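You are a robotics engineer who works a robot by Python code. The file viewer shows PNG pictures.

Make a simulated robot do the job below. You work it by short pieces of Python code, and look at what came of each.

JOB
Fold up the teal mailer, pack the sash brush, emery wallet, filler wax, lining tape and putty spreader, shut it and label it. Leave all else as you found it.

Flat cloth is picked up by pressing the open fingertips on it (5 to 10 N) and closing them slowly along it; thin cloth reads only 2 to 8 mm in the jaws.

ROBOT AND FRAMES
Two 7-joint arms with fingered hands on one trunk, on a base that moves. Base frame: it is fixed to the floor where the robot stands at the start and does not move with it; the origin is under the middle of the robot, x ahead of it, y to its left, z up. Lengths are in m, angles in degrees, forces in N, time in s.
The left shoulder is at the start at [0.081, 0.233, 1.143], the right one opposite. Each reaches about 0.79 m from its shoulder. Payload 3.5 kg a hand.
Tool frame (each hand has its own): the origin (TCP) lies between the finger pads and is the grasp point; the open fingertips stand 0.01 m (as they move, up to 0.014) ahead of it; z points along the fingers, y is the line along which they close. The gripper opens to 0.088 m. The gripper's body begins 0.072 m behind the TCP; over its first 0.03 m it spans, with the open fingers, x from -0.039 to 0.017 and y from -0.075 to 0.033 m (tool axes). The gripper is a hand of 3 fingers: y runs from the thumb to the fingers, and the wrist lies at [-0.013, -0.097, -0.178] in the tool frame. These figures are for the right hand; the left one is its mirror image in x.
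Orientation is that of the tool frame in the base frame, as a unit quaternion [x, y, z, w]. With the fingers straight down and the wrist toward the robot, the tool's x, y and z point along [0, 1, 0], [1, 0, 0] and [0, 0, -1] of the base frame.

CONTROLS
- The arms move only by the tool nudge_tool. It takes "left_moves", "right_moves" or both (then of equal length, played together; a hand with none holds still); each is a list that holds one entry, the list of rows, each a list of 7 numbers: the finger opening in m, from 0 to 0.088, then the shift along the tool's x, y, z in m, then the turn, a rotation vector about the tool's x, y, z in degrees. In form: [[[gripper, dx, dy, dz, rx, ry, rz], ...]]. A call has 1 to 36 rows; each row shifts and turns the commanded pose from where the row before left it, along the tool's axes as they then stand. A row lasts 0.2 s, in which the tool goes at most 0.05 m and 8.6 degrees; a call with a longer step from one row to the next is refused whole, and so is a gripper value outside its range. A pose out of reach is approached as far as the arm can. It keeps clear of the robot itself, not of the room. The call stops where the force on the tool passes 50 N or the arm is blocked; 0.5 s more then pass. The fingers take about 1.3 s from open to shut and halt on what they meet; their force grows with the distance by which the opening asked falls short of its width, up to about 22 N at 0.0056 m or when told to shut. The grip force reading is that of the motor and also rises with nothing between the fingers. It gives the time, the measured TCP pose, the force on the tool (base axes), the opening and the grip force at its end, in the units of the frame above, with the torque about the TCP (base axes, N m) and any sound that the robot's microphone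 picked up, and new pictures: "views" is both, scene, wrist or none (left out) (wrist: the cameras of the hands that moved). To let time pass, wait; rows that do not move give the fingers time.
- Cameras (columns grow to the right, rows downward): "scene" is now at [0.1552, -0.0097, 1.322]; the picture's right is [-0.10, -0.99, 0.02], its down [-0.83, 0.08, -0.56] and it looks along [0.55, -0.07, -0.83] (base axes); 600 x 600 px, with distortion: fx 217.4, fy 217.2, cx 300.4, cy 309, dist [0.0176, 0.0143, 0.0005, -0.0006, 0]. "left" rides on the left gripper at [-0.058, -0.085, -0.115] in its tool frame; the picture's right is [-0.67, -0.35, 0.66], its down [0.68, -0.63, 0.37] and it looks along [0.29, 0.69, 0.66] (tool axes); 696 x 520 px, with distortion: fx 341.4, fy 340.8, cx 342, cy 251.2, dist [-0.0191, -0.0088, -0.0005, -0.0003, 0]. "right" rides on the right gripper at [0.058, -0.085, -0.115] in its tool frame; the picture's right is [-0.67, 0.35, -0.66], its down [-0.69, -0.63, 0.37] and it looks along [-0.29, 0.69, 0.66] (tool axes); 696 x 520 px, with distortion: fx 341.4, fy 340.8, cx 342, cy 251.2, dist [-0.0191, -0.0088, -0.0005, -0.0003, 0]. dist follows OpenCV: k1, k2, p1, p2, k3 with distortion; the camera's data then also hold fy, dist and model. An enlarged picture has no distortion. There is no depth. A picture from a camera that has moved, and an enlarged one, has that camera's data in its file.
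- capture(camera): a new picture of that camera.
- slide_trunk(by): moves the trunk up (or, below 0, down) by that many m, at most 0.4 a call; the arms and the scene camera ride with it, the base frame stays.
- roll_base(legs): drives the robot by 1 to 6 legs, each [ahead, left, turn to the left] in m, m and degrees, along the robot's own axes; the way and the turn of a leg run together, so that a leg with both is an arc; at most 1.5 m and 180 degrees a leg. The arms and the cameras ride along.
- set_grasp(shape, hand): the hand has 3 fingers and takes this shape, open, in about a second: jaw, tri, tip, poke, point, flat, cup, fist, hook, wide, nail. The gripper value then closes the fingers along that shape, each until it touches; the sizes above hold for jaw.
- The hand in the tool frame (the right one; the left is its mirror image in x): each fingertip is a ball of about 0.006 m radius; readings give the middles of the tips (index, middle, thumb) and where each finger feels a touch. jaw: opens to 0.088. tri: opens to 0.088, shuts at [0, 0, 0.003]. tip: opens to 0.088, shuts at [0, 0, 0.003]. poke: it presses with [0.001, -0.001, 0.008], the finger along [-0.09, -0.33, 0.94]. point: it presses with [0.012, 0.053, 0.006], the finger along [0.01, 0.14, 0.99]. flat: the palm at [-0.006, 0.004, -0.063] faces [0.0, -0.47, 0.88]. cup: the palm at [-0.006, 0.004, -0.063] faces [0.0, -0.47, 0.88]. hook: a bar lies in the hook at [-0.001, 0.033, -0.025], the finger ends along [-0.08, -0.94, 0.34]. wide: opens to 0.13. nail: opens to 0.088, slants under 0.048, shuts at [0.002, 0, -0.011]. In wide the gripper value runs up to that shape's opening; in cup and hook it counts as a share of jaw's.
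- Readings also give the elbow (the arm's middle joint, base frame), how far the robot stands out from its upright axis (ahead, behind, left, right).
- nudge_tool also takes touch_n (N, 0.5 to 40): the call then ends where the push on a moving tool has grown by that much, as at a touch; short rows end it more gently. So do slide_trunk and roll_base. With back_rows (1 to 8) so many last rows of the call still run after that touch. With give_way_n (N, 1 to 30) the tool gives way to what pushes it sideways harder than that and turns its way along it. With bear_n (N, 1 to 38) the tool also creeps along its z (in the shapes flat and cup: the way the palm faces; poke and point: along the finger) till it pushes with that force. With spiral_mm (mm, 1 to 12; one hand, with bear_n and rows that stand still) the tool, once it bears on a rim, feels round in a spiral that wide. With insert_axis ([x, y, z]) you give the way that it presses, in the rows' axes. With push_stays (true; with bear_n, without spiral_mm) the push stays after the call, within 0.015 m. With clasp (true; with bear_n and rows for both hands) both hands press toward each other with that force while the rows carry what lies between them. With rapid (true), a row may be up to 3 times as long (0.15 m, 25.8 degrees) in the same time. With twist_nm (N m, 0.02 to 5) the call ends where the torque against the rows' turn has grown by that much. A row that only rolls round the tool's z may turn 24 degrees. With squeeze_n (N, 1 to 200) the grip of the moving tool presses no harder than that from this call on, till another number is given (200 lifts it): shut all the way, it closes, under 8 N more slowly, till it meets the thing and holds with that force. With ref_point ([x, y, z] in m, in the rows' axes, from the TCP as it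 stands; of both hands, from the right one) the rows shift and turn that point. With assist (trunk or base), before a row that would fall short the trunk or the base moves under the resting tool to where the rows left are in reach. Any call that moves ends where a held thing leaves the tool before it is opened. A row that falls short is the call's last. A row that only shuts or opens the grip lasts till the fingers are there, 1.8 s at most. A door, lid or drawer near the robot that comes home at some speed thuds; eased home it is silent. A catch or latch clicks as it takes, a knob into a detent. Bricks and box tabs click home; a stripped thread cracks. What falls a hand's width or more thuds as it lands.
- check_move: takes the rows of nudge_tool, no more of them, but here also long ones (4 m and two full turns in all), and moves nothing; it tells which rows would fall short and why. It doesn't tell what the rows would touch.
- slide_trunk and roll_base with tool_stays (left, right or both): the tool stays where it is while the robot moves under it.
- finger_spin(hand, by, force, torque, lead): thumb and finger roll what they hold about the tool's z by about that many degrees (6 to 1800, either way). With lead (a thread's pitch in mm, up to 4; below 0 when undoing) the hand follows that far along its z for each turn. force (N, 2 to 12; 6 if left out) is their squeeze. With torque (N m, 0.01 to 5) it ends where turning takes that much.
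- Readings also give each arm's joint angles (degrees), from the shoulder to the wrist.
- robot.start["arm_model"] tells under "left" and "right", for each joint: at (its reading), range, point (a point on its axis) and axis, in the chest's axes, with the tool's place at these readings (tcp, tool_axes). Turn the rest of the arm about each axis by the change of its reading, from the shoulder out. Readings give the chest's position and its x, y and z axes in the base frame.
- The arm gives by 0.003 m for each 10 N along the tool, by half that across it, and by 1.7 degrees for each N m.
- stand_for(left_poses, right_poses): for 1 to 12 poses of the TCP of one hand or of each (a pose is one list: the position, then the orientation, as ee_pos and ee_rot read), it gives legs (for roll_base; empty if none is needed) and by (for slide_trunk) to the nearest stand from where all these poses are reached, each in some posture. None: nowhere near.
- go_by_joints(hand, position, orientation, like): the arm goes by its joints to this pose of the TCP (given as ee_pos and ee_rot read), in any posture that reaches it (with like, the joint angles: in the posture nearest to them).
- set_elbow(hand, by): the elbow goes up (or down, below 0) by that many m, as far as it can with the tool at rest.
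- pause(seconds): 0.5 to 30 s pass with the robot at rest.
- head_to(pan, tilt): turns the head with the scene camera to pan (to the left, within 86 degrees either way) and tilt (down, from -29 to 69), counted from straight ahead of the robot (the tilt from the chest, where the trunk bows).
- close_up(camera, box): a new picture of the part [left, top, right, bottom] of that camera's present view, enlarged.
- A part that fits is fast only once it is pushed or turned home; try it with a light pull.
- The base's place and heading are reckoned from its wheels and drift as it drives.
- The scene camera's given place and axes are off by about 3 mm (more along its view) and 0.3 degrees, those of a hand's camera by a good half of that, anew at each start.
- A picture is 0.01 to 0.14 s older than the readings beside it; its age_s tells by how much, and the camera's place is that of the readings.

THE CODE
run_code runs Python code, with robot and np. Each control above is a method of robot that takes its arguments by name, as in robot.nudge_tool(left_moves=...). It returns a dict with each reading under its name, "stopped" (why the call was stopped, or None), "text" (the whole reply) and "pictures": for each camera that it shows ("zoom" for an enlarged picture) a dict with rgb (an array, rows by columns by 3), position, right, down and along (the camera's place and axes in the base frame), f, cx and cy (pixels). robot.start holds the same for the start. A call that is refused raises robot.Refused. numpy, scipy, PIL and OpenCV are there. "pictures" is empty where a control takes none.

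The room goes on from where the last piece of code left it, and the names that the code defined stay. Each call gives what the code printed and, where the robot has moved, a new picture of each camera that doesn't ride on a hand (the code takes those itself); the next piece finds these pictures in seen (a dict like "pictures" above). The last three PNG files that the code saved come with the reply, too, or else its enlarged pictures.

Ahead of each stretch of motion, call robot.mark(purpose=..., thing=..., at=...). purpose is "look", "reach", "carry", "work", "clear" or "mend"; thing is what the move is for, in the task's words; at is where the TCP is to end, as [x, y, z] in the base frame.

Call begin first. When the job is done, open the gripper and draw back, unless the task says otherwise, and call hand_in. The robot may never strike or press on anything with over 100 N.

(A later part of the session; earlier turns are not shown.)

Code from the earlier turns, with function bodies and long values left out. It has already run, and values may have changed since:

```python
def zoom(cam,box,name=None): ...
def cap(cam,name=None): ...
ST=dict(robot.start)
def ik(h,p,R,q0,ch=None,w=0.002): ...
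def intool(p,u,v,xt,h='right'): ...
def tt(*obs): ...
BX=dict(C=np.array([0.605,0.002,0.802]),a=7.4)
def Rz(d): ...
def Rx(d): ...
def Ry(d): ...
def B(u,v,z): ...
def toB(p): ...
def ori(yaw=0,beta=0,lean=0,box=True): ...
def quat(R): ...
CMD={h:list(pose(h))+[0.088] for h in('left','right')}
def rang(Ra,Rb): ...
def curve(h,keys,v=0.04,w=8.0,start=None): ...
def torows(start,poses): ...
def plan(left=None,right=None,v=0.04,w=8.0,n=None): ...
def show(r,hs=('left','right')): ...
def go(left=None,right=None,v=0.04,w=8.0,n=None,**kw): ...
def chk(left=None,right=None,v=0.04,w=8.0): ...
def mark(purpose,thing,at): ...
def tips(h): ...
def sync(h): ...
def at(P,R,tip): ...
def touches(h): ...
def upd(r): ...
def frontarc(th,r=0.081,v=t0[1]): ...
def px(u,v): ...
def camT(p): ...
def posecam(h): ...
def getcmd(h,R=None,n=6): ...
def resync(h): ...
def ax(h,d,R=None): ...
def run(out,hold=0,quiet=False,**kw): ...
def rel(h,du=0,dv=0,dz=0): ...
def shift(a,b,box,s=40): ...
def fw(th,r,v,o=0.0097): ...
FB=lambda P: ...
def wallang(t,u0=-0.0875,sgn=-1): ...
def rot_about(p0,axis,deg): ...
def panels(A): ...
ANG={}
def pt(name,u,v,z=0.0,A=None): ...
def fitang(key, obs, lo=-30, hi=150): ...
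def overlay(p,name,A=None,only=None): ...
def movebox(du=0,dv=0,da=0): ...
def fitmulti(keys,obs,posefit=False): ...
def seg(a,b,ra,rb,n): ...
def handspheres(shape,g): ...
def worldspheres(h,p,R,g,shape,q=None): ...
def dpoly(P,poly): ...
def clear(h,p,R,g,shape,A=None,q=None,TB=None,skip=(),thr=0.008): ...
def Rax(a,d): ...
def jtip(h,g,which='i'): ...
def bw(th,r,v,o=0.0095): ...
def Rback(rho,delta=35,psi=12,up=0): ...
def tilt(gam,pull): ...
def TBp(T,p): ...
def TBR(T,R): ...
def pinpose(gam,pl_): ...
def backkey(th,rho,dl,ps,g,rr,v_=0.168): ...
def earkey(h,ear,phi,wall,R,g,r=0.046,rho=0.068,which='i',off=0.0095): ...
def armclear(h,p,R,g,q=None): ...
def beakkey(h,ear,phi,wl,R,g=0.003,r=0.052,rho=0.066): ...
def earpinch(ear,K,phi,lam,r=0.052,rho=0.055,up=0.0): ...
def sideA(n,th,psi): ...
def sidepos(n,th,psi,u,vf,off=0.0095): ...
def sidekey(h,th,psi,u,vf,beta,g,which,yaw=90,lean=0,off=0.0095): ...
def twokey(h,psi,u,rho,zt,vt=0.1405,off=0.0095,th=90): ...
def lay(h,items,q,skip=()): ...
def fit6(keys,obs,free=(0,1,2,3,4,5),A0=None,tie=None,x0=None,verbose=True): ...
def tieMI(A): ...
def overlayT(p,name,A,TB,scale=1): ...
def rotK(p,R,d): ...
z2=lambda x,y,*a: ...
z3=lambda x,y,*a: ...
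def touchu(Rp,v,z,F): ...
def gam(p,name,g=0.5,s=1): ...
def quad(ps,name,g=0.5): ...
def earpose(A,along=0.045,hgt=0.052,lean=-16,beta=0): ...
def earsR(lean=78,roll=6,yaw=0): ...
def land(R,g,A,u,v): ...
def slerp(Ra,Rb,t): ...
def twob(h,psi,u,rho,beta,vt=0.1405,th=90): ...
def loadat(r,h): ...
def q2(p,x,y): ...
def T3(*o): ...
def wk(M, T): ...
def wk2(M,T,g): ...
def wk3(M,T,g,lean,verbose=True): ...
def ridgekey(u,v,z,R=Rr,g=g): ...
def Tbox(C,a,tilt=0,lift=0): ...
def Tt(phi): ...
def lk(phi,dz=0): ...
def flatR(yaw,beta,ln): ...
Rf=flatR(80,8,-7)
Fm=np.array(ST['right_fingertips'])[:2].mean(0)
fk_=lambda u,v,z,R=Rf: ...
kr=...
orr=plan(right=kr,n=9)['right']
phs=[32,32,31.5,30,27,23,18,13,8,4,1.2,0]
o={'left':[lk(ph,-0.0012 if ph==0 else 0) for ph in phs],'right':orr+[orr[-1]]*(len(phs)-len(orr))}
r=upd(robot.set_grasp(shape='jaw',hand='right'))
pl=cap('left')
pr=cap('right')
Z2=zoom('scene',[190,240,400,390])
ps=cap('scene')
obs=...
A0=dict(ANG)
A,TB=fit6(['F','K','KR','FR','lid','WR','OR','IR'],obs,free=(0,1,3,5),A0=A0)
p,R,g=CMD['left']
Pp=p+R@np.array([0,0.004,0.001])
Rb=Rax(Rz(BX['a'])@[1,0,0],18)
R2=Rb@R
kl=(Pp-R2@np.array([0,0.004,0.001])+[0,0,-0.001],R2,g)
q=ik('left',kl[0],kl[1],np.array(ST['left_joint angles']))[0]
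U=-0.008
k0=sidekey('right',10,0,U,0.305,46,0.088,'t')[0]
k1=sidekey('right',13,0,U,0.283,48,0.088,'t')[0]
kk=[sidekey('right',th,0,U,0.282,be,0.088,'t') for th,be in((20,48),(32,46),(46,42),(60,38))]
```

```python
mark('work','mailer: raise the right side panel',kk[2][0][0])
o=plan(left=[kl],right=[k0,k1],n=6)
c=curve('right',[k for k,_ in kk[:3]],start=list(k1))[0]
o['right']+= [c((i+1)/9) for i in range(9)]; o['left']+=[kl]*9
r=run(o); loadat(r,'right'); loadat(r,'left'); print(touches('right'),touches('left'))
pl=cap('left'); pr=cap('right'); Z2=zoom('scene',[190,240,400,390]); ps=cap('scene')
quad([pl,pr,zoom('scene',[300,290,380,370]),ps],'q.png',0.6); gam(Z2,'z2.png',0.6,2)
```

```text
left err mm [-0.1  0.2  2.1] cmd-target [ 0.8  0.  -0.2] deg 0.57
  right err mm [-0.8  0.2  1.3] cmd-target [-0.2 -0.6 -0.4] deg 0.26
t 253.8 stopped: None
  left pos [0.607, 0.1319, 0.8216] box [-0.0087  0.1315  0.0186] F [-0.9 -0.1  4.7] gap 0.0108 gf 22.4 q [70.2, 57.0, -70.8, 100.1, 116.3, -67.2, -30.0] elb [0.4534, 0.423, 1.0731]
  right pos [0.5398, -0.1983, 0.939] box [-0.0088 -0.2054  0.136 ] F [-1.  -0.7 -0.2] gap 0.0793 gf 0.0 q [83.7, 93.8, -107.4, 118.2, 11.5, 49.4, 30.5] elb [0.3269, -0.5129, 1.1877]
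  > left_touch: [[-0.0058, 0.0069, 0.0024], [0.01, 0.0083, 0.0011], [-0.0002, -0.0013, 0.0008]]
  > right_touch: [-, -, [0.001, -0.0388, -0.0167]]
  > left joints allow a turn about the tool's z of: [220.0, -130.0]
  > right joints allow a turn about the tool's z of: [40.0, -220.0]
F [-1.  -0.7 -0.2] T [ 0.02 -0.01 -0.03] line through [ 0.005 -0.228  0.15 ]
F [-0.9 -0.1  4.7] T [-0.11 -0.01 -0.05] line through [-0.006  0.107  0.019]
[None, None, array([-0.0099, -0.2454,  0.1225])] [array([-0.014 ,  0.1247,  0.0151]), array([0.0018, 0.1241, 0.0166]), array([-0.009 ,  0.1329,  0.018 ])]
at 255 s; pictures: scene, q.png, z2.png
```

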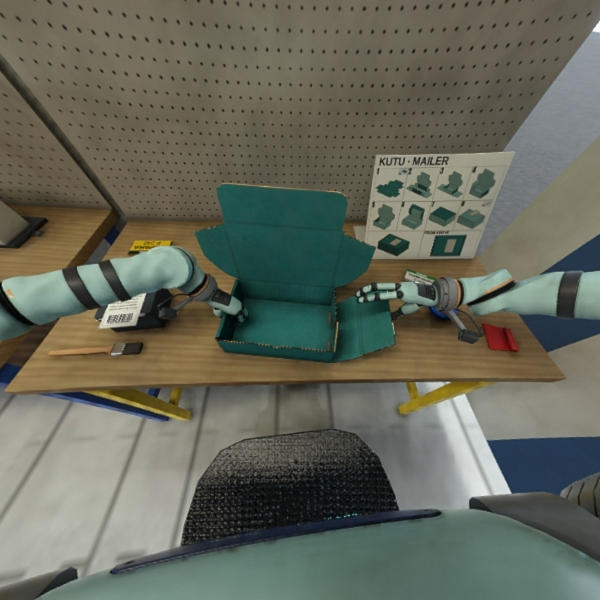

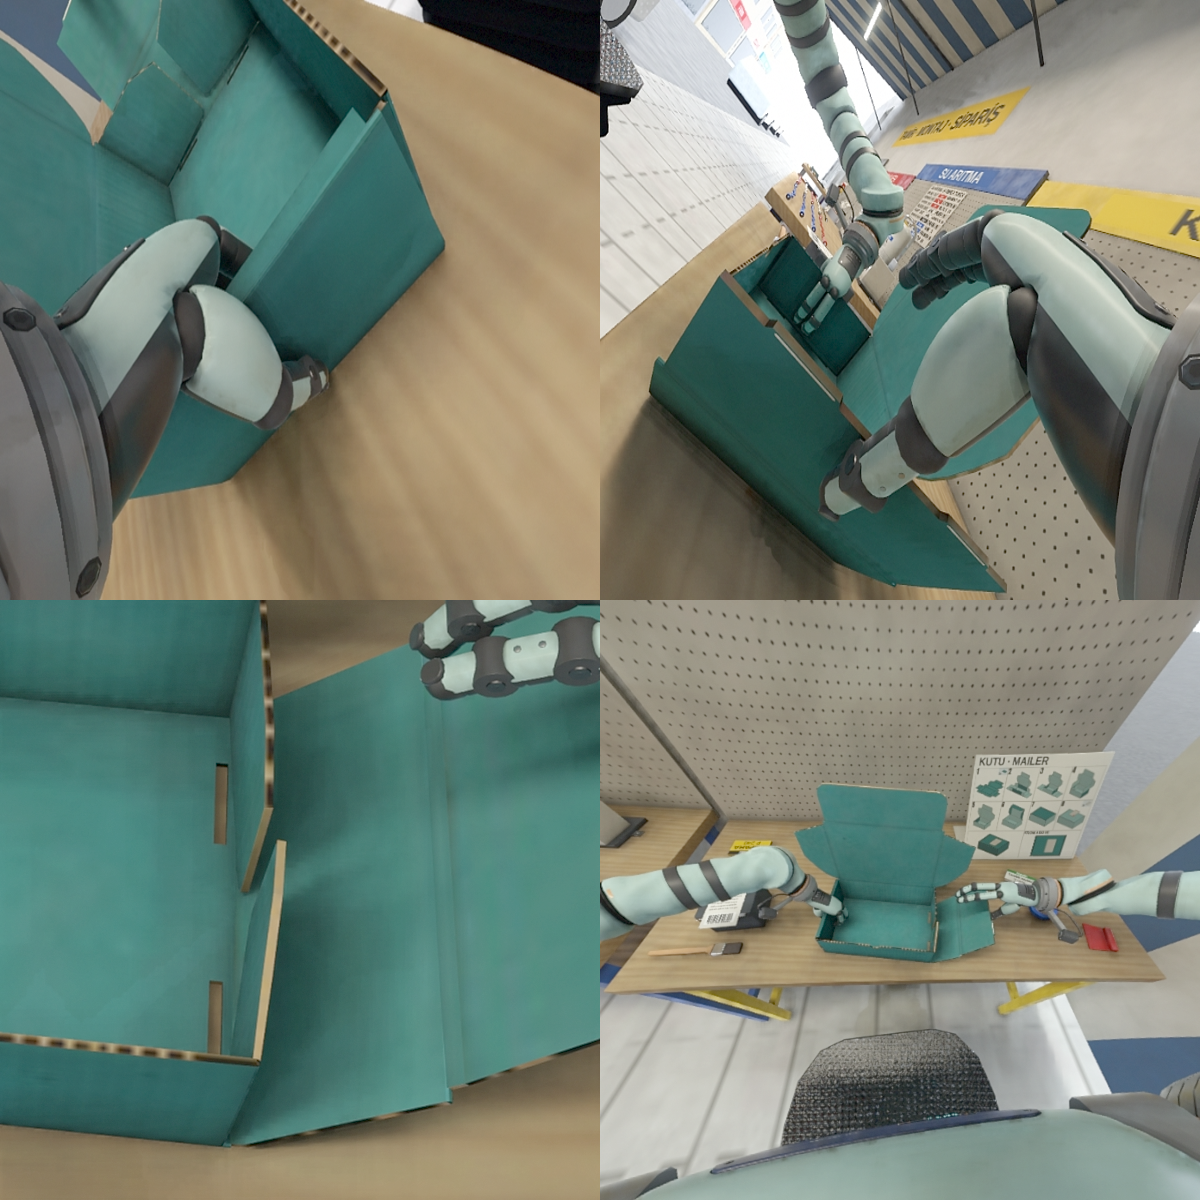

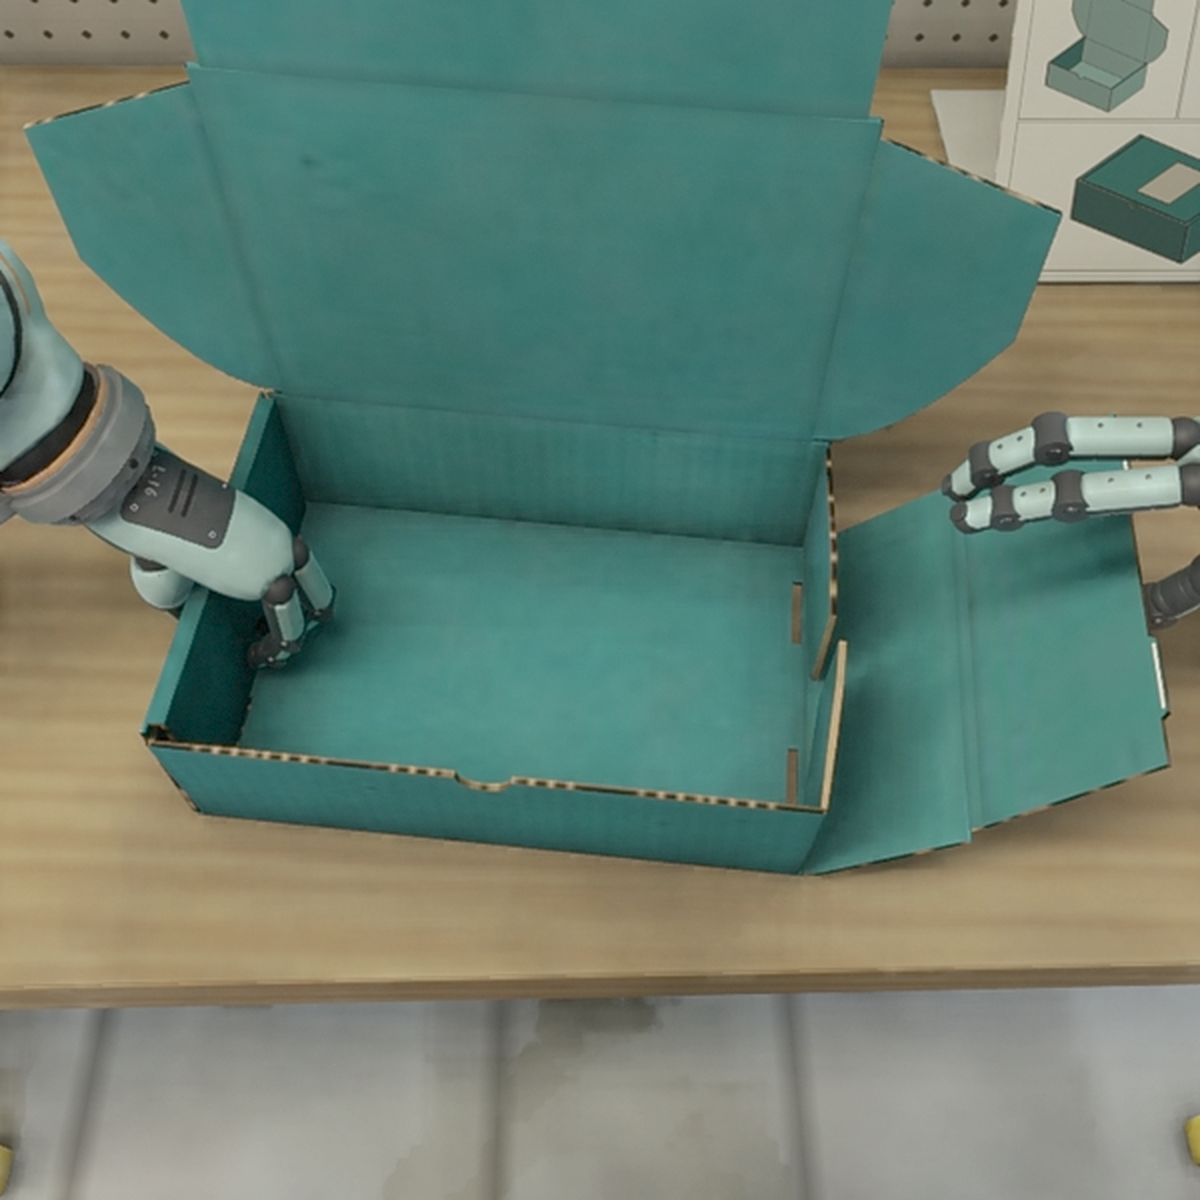

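```python
obs=[z2(970,840,'OR',-0.0875,-0.215),z2(1168,764,'IR',-0.081,-0.299),
 z2(202,812,'F',-0.0875,0.13,-0.003),z2(823,809,'F',-0.168,-0.13,-0.0015),z2(149,741,'F',-0.168,0.13,-0.0015),z2(826,441,'K',0.168,-0.13),z2(802,546,'K',0.089,-0.129),z2(306,502,'K',0.089,0.125),z2(803,873,'F',-0.0875,-0.13,-0.003),
 z2(816,679,'KR',0.093,-0.212,-0.0015),z2(832,617,'KR',0.15,-0.212,-0.0015),z2(842,642,'FR',-0.15,-0.212,-0.0015),z2(188,66,'lid',0.338,0.122),z2(879,120,'lid',0.338,-0.122),z2(1059,214,'WR',0.307,-0.194)]
A0=dict(ANG); A0['OR']=45
A,TB=fit6(['F','K','KR','FR','lid','WR','OR','IR'],obs,free=(0,1,3,5),A0=A0)
print(pt('WR',0.243,-0.194,0,A),pt('WR',0.21,-0.176,0,A),pt('WR',0.174,-0.139,0,A))
gam(pl,'a.png',0.5,2)
```

```text
{'F': 87.1, 'K': 89.7, 'KR': 85.5, 'FR': 83.4, 'lid': -1.1, 'WR': 1.9, 'OR': 43.0, 'IR': 8.5} pose mm/deg [0.5 0.5 0.  0.4 0.  0.2] 
res [[0.7, -1.3], [-0.1, 0.2], [0.8, 2.4], [0.1, -0.5], [-0.6, 0.2], [0.2, 1.7], [-0.7, -1.0], [1.6, -1.5], [-3.6, 1.5], [-0.7, 0.0], [0.8, -0.9], [0.0, -0.1], [-0.7, -0.4], [0.0, 0.0], [0.9, -0.1]]
[ 0.0859 -0.1939  0.1541] [ 0.0857 -0.1759  0.1211] [ 0.086  -0.1389  0.085 ]
at 255 s; pictures: a.png
```

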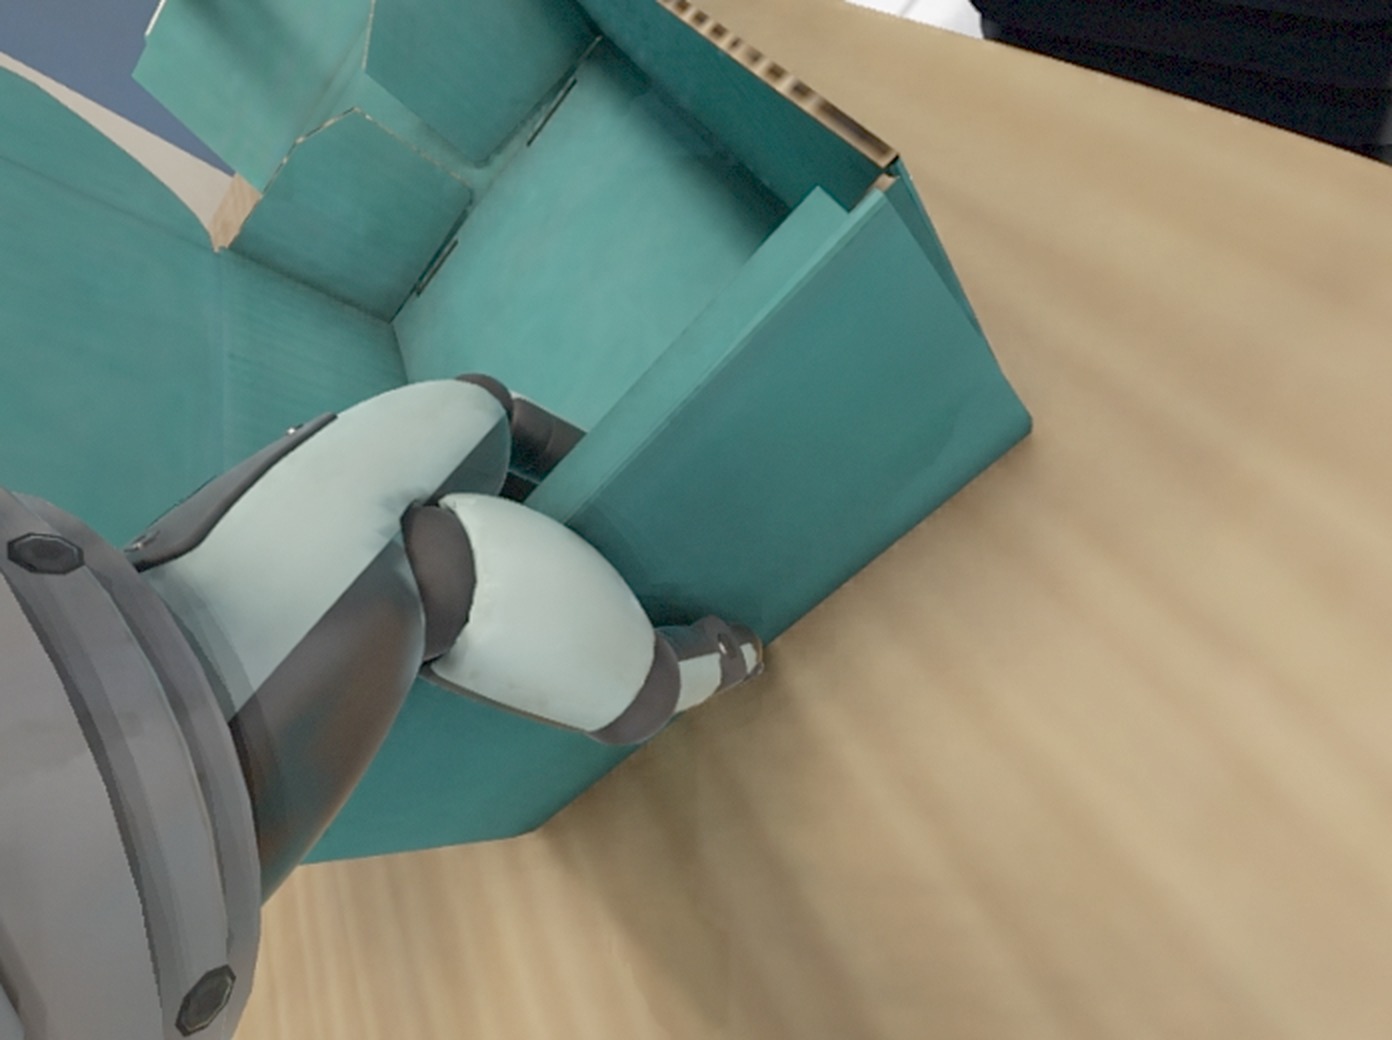

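```python
ANG.update({k:float(A[k]) for k in('F','K','KR','FR','lid','WR','OR','IR')}); movebox(TB[0,3],TB[1,3],0.2)
import linecache
print(sidekey.__code__.co_filename, twokey.__code__.co_filename, twob.__code__.co_filename)
names=[k for k in linecache.cache if 'py' not in k[-3:] or 'piece' in k or 'code' in k]
print(names[:10],len(names))
```

```text
box {'C': array([0.5899, 0.0016, 0.803 ]), 'a': np.float64(-11.282409330703409)}
code89 code89 code135
['code0', 'code1', 'code2', 'code3', 'code4', 'code5', 'code6', 'code7', 'code8', 'code9'] 197
at 255 s; pictures: none, as the robot has not moved
```

```python
kk=[sidekey('right',th,psi,U,0.282,be,0.088,'t') for th,psi,be in((52,10,40),(64,14,37),(75,17,34),(85,20,32))]
for k,A_ in kk: print(toB(k[0]).round(3),clear('right',*k,'jaw',A=A_,thr=0.012))
mark('work','mailer: raise the right side panel',kk[-1][0][0])
r=go(right=[k for k,_ in kk],v=0.016,hold=1); loadat(r,'right'); loadat(r,'left'); print(touches('right'),touches('left'))
pl=cap('left'); pr=cap('right'); Z2=zoom('scene',[190,240,400,390]); ps=cap('scene')
quad([pl,pr,Z2,ps],'q.png',0.6)
```

```text
[-0.008 -0.185  0.152] [(-1.9, 'tmid', 'IR'), (-0.2, 'ttip', 'IR')]
[-0.008 -0.152  0.167] [(-0.2, 'ttip', 'IR'), (2.1, 'tmid', 'IR')]
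[-0.008 -0.12   0.174] [(-0.2, 'ttip', 'IR'), (5.3, 'tmid', 'IR')]
[-0.008 -0.089  0.175] [(-0.2, 'ttip', 'IR'), (8.2, 'tmid', 'IR')]
  right err mm [0.  0.6 0.9] cmd-target [-0.1  0.6 -0.3] deg 0.22
t 257.0 stopped: None
  right pos [0.5648, -0.0837, 0.9789] box [-0.008  -0.0886  0.1759] F [-0.2 -1.1  0. ] gap 0.0758 gf 0.0 q [101.9, 79.7, -107.4, 124.9, 18.6, 18.3, 55.9] elb [0.4009, -0.4691, 1.2169]
  > left_touch: [[-0.0067, 0.0076, 0.0028], [0.0101, 0.0085, 0.0024], [-0.0004, -0.002, 0.0008]]
  > right_touch: [-, -, [0.0002, -0.0426, 0.0051]]
  > right joints allow a turn about the tool's z of: [110.0, -270.0]
F [-0.2 -1.1  0. ] T [0.   0.   0.01] line through [-0.017 -0.087  0.176]
F [0.4 0.4 3.9] T [-0.12 -0.01  0.03] line through [-0.005  0.1    0.021]
[None, None, array([-0.0083, -0.1221,  0.149 ])] [array([-0.015 ,  0.1236,  0.0146]), array([0.0019, 0.1236, 0.0153]), array([-0.0092,  0.1331,  0.0181])]
at 258 s; pictures: scene, q.png
```

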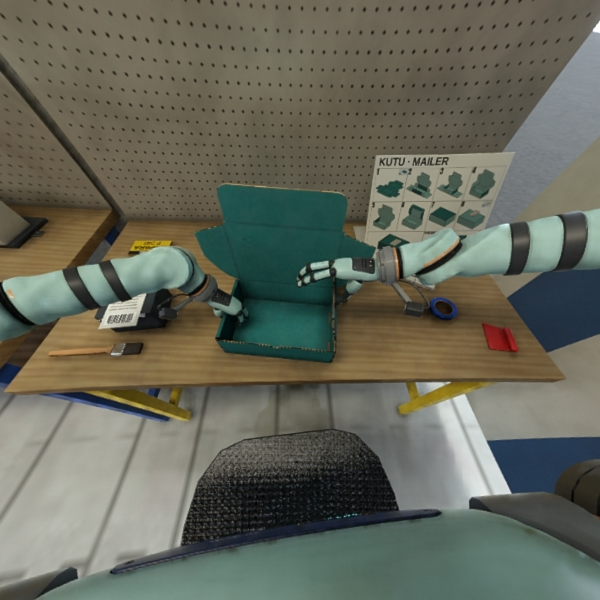

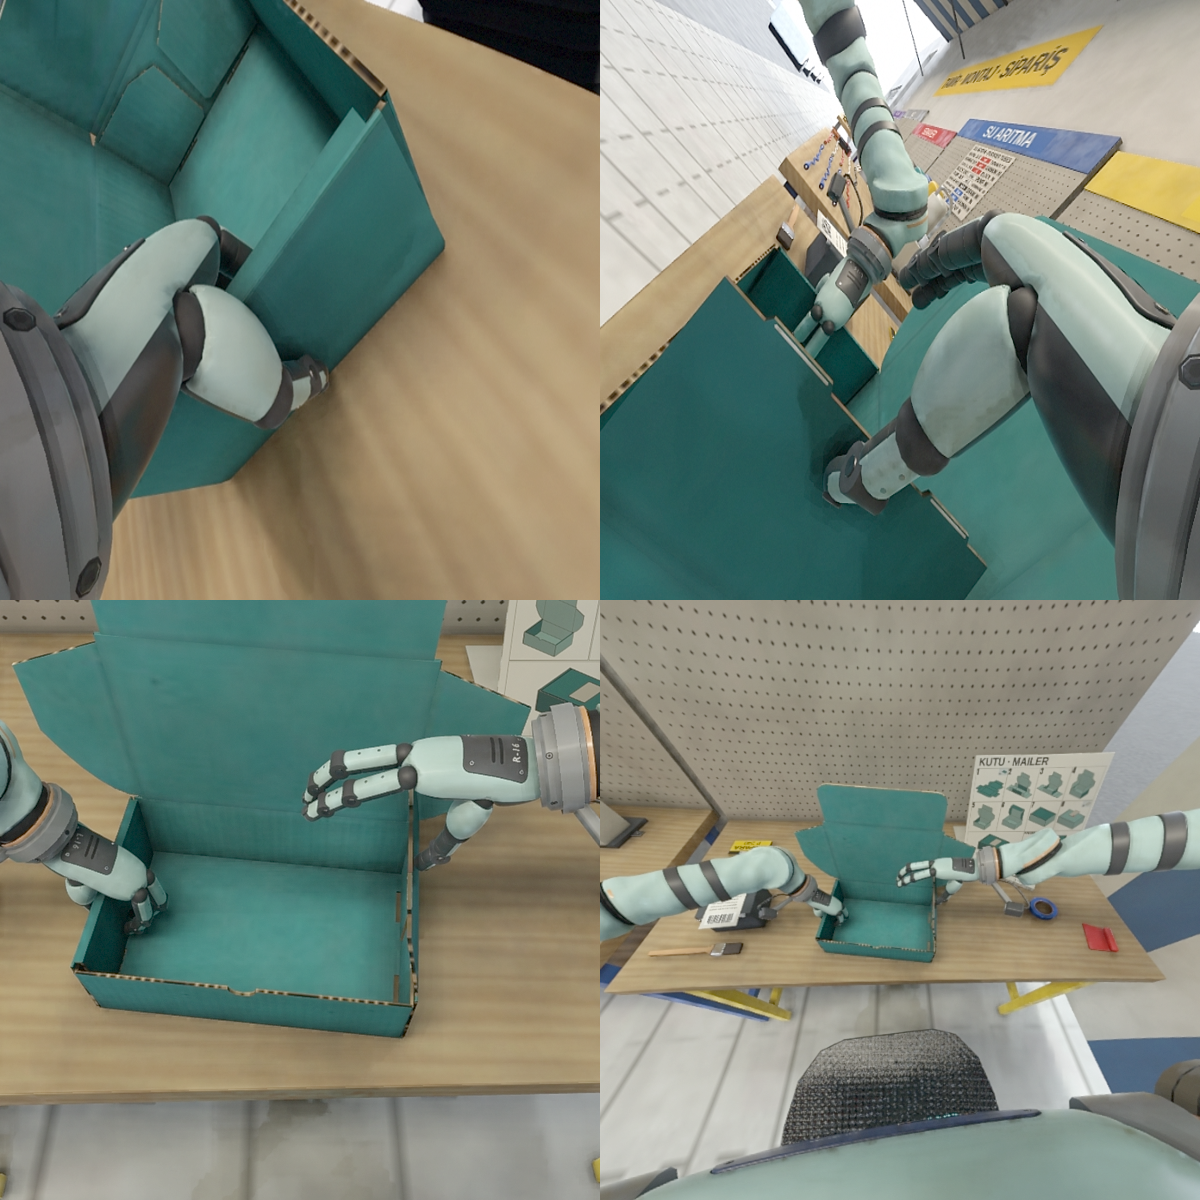

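```python
print(ST['right_fingertips'])
kk=[sidekey('right',th,psi,U,vf,be,0.088,'t') for th,psi,vf,be in((89,30,0.282,31),(89.5,46,0.282,30),(89.5,62,0.282,28),(89,76,0.281,27))]
q=np.array(ST['right_joint angles'])
for k,A_ in kk:
    q=ik('right',k[0],k[1],q)[0]; print(toB(k[0]).round(3),clear('right',*k,'jaw',A=A_,q=q,thr=0.015),armclear('right',*k,q))
mark('work','mailer: roll the right inner wall over the ears',kk[-1][0][0])
r=go(right=[k for k,_ in kk],v=0.014,hold=1); loadat(r,'right'); loadat(r,'left'); print(touches('right'),touches('left'),ST['right_fingertips'])
pl=cap('left'); pr=cap('right'); Z2=zoom('scene',[190,240,400,390]); ps=cap('scene')
quad([pl,pr,Z2,ps],'q.png',0.6); gam(Z2,'z2.png',0.6,2)
```

```text
[[0.0048, 0.0495, 0.0023], [-0.008, 0.05, 0.0024], [-0.0003, -0.0464, 0.0003]]
[-0.008 -0.068  0.171] [(-0.2, 'ttip', 'IR'), (11.2, 'tmid', 'IR')] (0.142, 'mtip', 'palm')
[-0.008 -0.05   0.161] [(-0.2, 'ttip', 'IR'), (14.0, 'tmid', 'IR')] (0.122, 'mtip', 'palm')
[-0.008 -0.037  0.147] [(-0.2, 'ttip', 'IR')] (0.101, 'mtip', 'palm')
[-0.008 -0.03   0.133] [(-0.2, 'ttip', 'IR')] (0.086, 'mtip', 'palm')
  right err mm [-0.9  0.2 -0.3] cmd-target [-0.1 -0.6 -0.1] deg 0.39
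t 259.2 stopped: None
  right pos [0.5753, -0.0262, 0.9353] box [-0.0089 -0.0302  0.1323] F [-0.5 -0.7  2. ] gap 0.076 gf 0.0 q [98.8, 65.1, -104.5, 119.5, 23.4, 6.5, 58.2] elb [0.4545, -0.4215, 1.1924]
  > left_touch: [[-0.0048, 0.0073, 0.0033], [0.0098, 0.0087, 0.0019], [-0.0002, -0.002, 0.0007]]
  > right_touch: [-, -, [0.004, -0.0522, 0.0069]]
  > right joints allow a turn about the tool's z of: [100.0, -270.0]
F [-0.5 -0.7  2. ] T [-0.14  0.04  0.04] line through [-0.033 -0.086  0.107]
F [-1.4  1.3  4.2] T [-0.07 -0.   -0.02] line through [-0.009  0.116  0.023]
[None, None, array([-0.0128, -0.0737,  0.1027])] [array([-0.0134,  0.1245,  0.0142]), array([0.0012, 0.1237, 0.0157]), array([-0.0093,  0.1336,  0.0182])] [[0.0048, 0.0495, 0.0023], [-0.008, 0.05, 0.0024], [0.001, -0.0461, 0.0013]]
at 260 s; pictures: scene, q.png, z2.png
```

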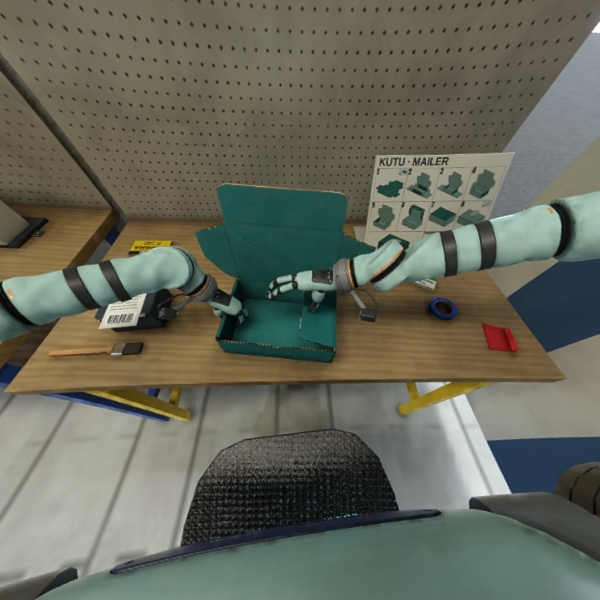

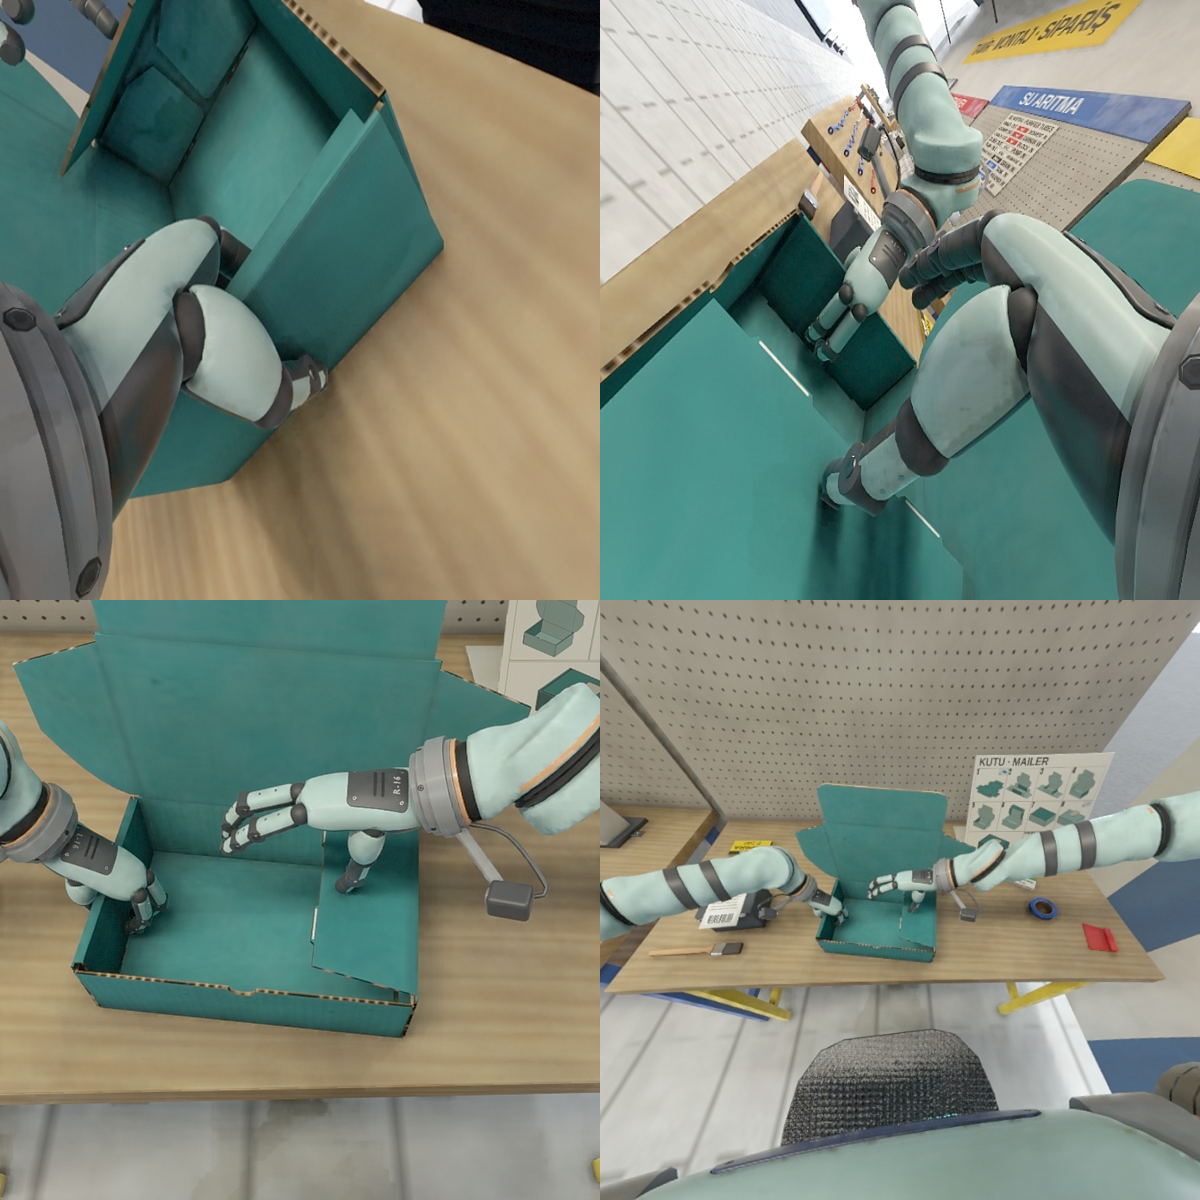

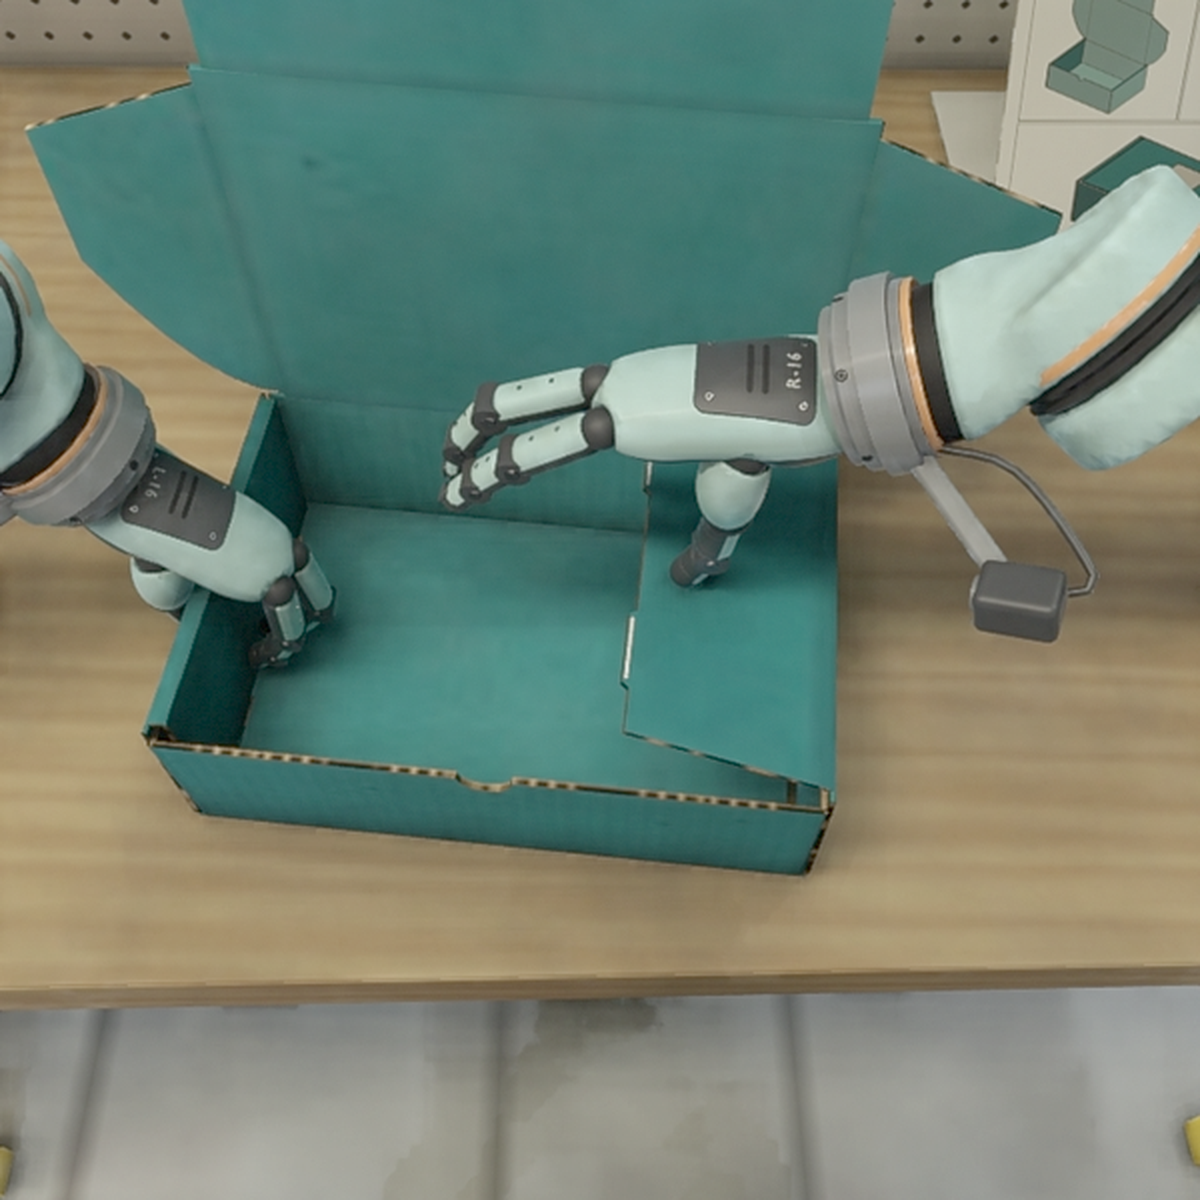

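```python
k=sidekey('right',89,77,U,0.278,27,0.055,'t')[0]
r=go(right=[k],n=4); loadat(r,'right'); print(touches('right'),ST['right_fingertips'],toB(tips('right')).round(4))
```

```text
right err mm [-0.3  0.9 -0.7] cmd-target [-0.1  0.   0. ] deg 0.27
t 263.0 stopped: None
  right pos [0.5726, -0.0426, 0.9261] box [-0.0083 -0.0468  0.1231] F [-0.9 -1.4  0.8] gap 0.0599 gf 19.4 q [96.9, 67.6, -105.0, 120.1, 21.8, 8.3, 56.4] elb [0.4464, -0.4342, 1.1868]
  > left_touch: [[-0.0049, 0.0074, 0.003], [0.0082, 0.009, 0.0016], [0.0, -0.0018, -0.0004]]
  > right_touch: [-, -, [0.003, -0.0394, 0.0106]]
  > right joints allow a turn about the tool's z of: [100.0, -260.0]
F [-0.9 -1.4  0.8] T [-0.09 -0.02 -0.02] line through [ 0.004 -0.072  0.092]
[None, None, array([-0.0113, -0.0772,  0.0959])] [[0.0051, 0.0334, 0.0039], [-0.0087, 0.0357, 0.0024], [0.0004, -0.0351, 0.0029]] [[-0.0135 -0.0152  0.1346]
 [ 0.0003 -0.0138  0.137 ]
 [-0.0087 -0.0768  0.1047]]
at 263 s; pictures: scene
```

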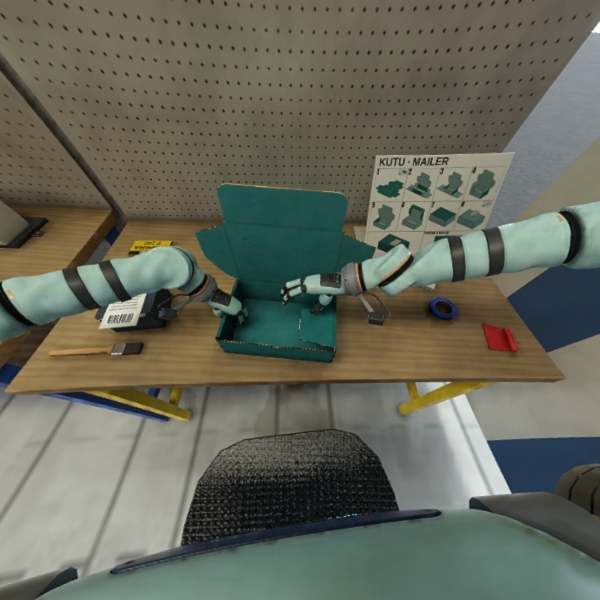

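```python
k=sidekey('right',89,79,U,0.269,26,0.008,'t')[0]
r=go(right=[k],n=5); loadat(r,'right'); print(touches('right'),ST['right_fingertips'],toB(tips('right')).round(4))
pl=cap('left'); pr=cap('right'); Z2=zoom('scene',[190,240,400,390]); ps=cap('scene')
quad([pl,pr,zoom('scene',[280,270,360,350]),Z2],'q.png',0.6)
```

```text
right err mm [-1.1 -2.3  0.2] cmd-target [-0.1 -0.3  0.6] deg 0.25
t 264.5 stopped: None
  right pos [0.5655, -0.0741, 0.9129] box [-0.0091 -0.0791  0.1099] F [-0.2 -0.1  1.7] gap 0.0089 gf 0.1 q [96.1, 71.6, -107.9, 120.9, 18.9, 11.8, 54.2] elb [0.4288, -0.4496, 1.1901]
  > left_touch: [[-0.0052, 0.0077, 0.0033], [0.0089, 0.0094, 0.0009], [0.0003, -0.0024, 0.0]]
  > right_touch: [-, -, [0.0038, -0.0123, 0.0101]]
  > right joints allow a turn about the tool's z of: [110.0, -260.0]
F [-0.2 -0.1  1.7] T [-0.07 -0.01  0.01] line through [-0.002 -0.118  0.108]
[None, None, array([-0.013 , -0.0858,  0.0955])] [[0.0047, 0.0107, 0.004], [-0.0088, 0.0108, 0.0039], [0.0007, -0.0108, 0.0022]] [[-0.0138 -0.0677  0.111 ]
 [-0.0003 -0.0676  0.1111]
 [-0.0099 -0.0878  0.1032]]
at 264 s; pictures: scene, q.png
```

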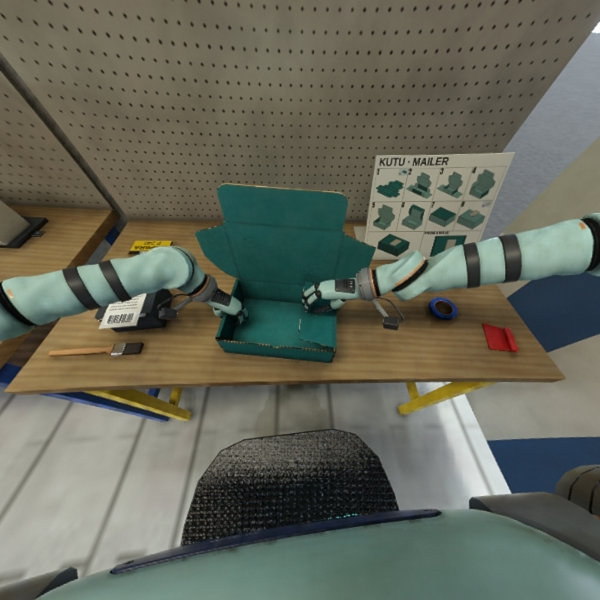

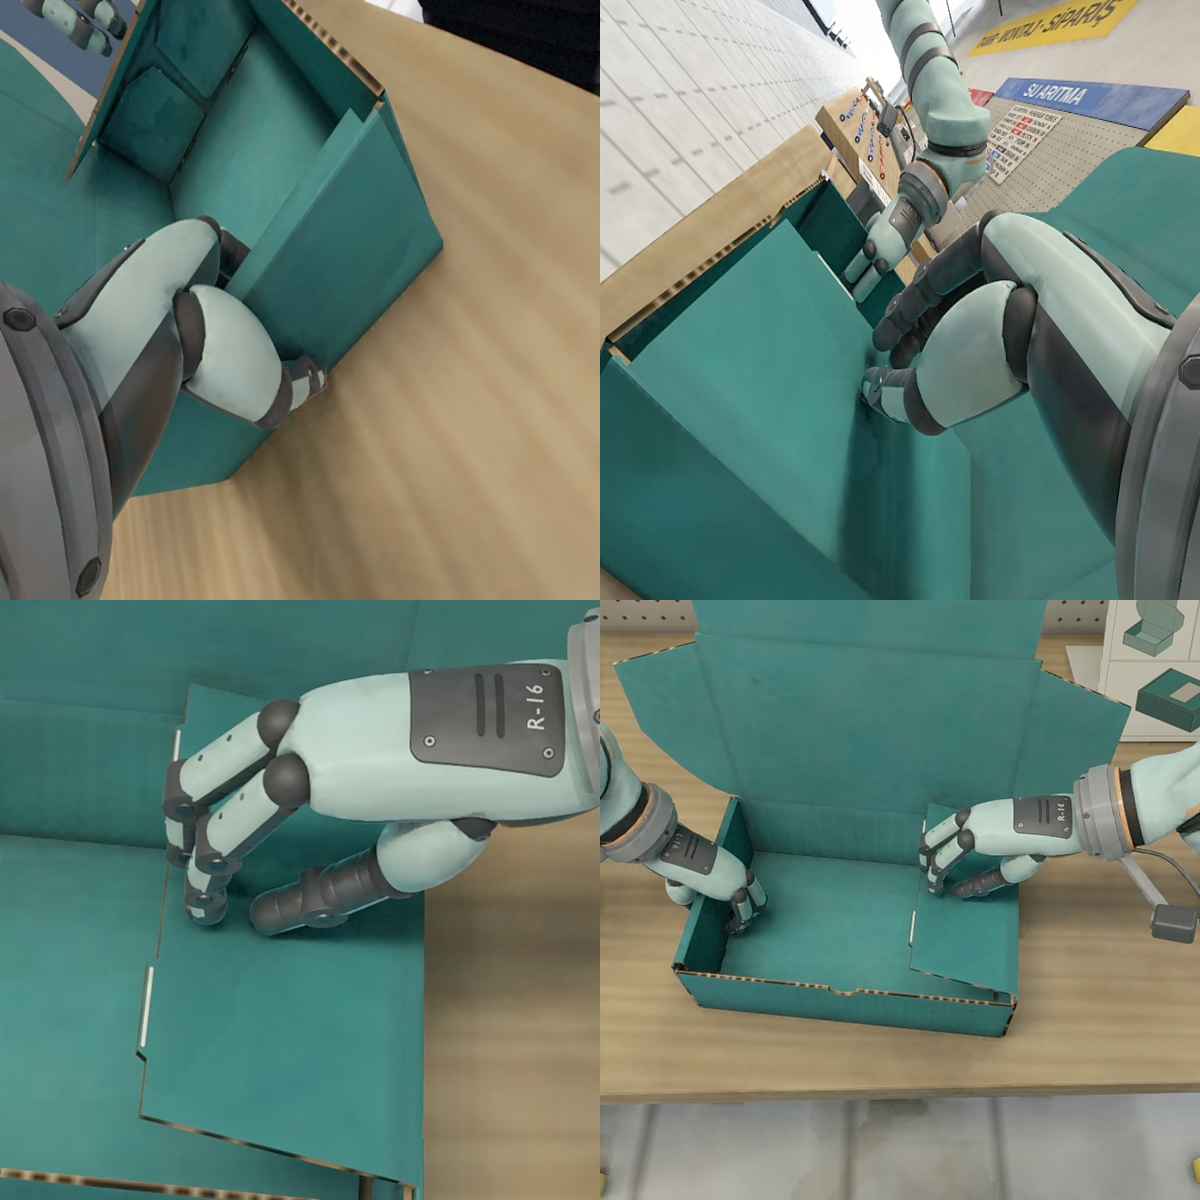

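```python
TH=88.5; U=-0.004
H=[sidekey('right',TH,80,-0.007,.284,6,.010,'f'),sidekey('right',TH,81,-0.006,.284,3,.04,'f'),sidekey('right',TH,83,U,.283,5,.07,'f'),sidekey('right',TH,87,U,.283,11,.086,'f')]
R2=[twokey('right',psi,U,rho,zt,vt,th=TH) for psi,rho,zt,vt in[(96,.062,.056,.158),(108,.061,.050,.1465)]]
q=np.array(ST['right_joint angles'])
for k,A_ in H+R2:
    q=ik('right',k[0],k[1],q)[0]; print(toB(k[0]).round(3),round(k[2],3),clear('right',*k,'jaw',A=A_,q=q,thr=0.006),q.round())
o=plan(right=[k for k,A in H],n=10)['right']; c0=CMD['right']; CMD['right']=list(o[-1]); o+=plan(right=[k for k,A in R2],n=4)['right']; CMD['right']=c0
r=run({'right':o}); loadat(r,'right'); print(touches('right'),toB(tips('right')).round(4))
pl=cap('left'); pr=cap('right'); Z2=zoom('scene',[190,240,400,390]); ps=cap('scene')
quad([pl,pr,zoom('scene',[280,285,365,370]),Z2],'q.png',0.6)
```

```text
[-0.009 -0.084  0.108] 0.01 [(-0.5, 'mtip', 'IR'), (0.5, 'itip', 'IR'), (3.5, 'ttip', 'IR')] [ 126.   57. -135.  120.   23.    9.   68.]
[-0.008 -0.097  0.107] 0.04 [(-0.6, 'mtip', 'IR'), (0.6, 'itip', 'IR')] [ 129.   55. -139.  120.   23.   10.   69.]
[-0.006 -0.112  0.102] 0.07 [(-0.5, 'mtip', 'IR'), (0.5, 'itip', 'IR')] [ 126.   59. -139.  120.   21.   11.   66.]
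[-0.006 -0.118  0.091] 0.086 [(-0.4, 'mtip', 'IR'), (0.4, 'itip', 'IR')] [ 117.   66. -132.  120.   19.   12.   60.]
[-0.006 -0.113  0.075] 0.082 [(-0.3, 'mtip', 'IR'), (0.3, 'itip', 'IR')] [ 100.   71. -118.  118.   20.   14.   50.]
[-0.006 -0.108  0.065] 0.068 [(-0.1, 'mtip', 'IR'), (0.1, 'itip', 'IR'), (3.5, 'ttip', 'OR')] [ 100.   69. -119.  118.   20.   12.   51.]
  right err mm [ 0.2 -0.1  0.5] cmd-target [-0.1 -0.3  0.3] deg 0.32
t 267.8 stopped: None
  right pos [0.5631, -0.1032, 0.8688] box [-0.0058 -0.1081  0.0658] F [ 0.3 -0.3  0.8] gap 0.0675 gf 0.1 q [99.7, 69.5, -117.8, 118.8, 17.4, 11.3, 53.7] elb [0.4371, -0.4424, 1.1932]
  > left_touch: [[-0.0051, 0.008, 0.0023], [0.0092, 0.0092, 0.002], [0.0, -0.0017, 0.0002]]
  > right_touch: [[0.005, 0.038, 0.0074], [-0.0093, 0.0412, 0.0091], -]
  > right joints allow a turn about the tool's z of: [110.0, -250.0]
F [ 0.3 -0.3  0.8] T [ 0.03 -0.    0.02] line through [-0.008 -0.082  0.075]
[array([-0.011 , -0.0697,  0.0705]), array([ 0.0033, -0.066 ,  0.0699]), None] [[-0.011  -0.0694  0.0743]
 [ 0.0031 -0.0678  0.0757]
 [-0.0061 -0.1455  0.0509]]
at 268 s; pictures: scene, q.png
```

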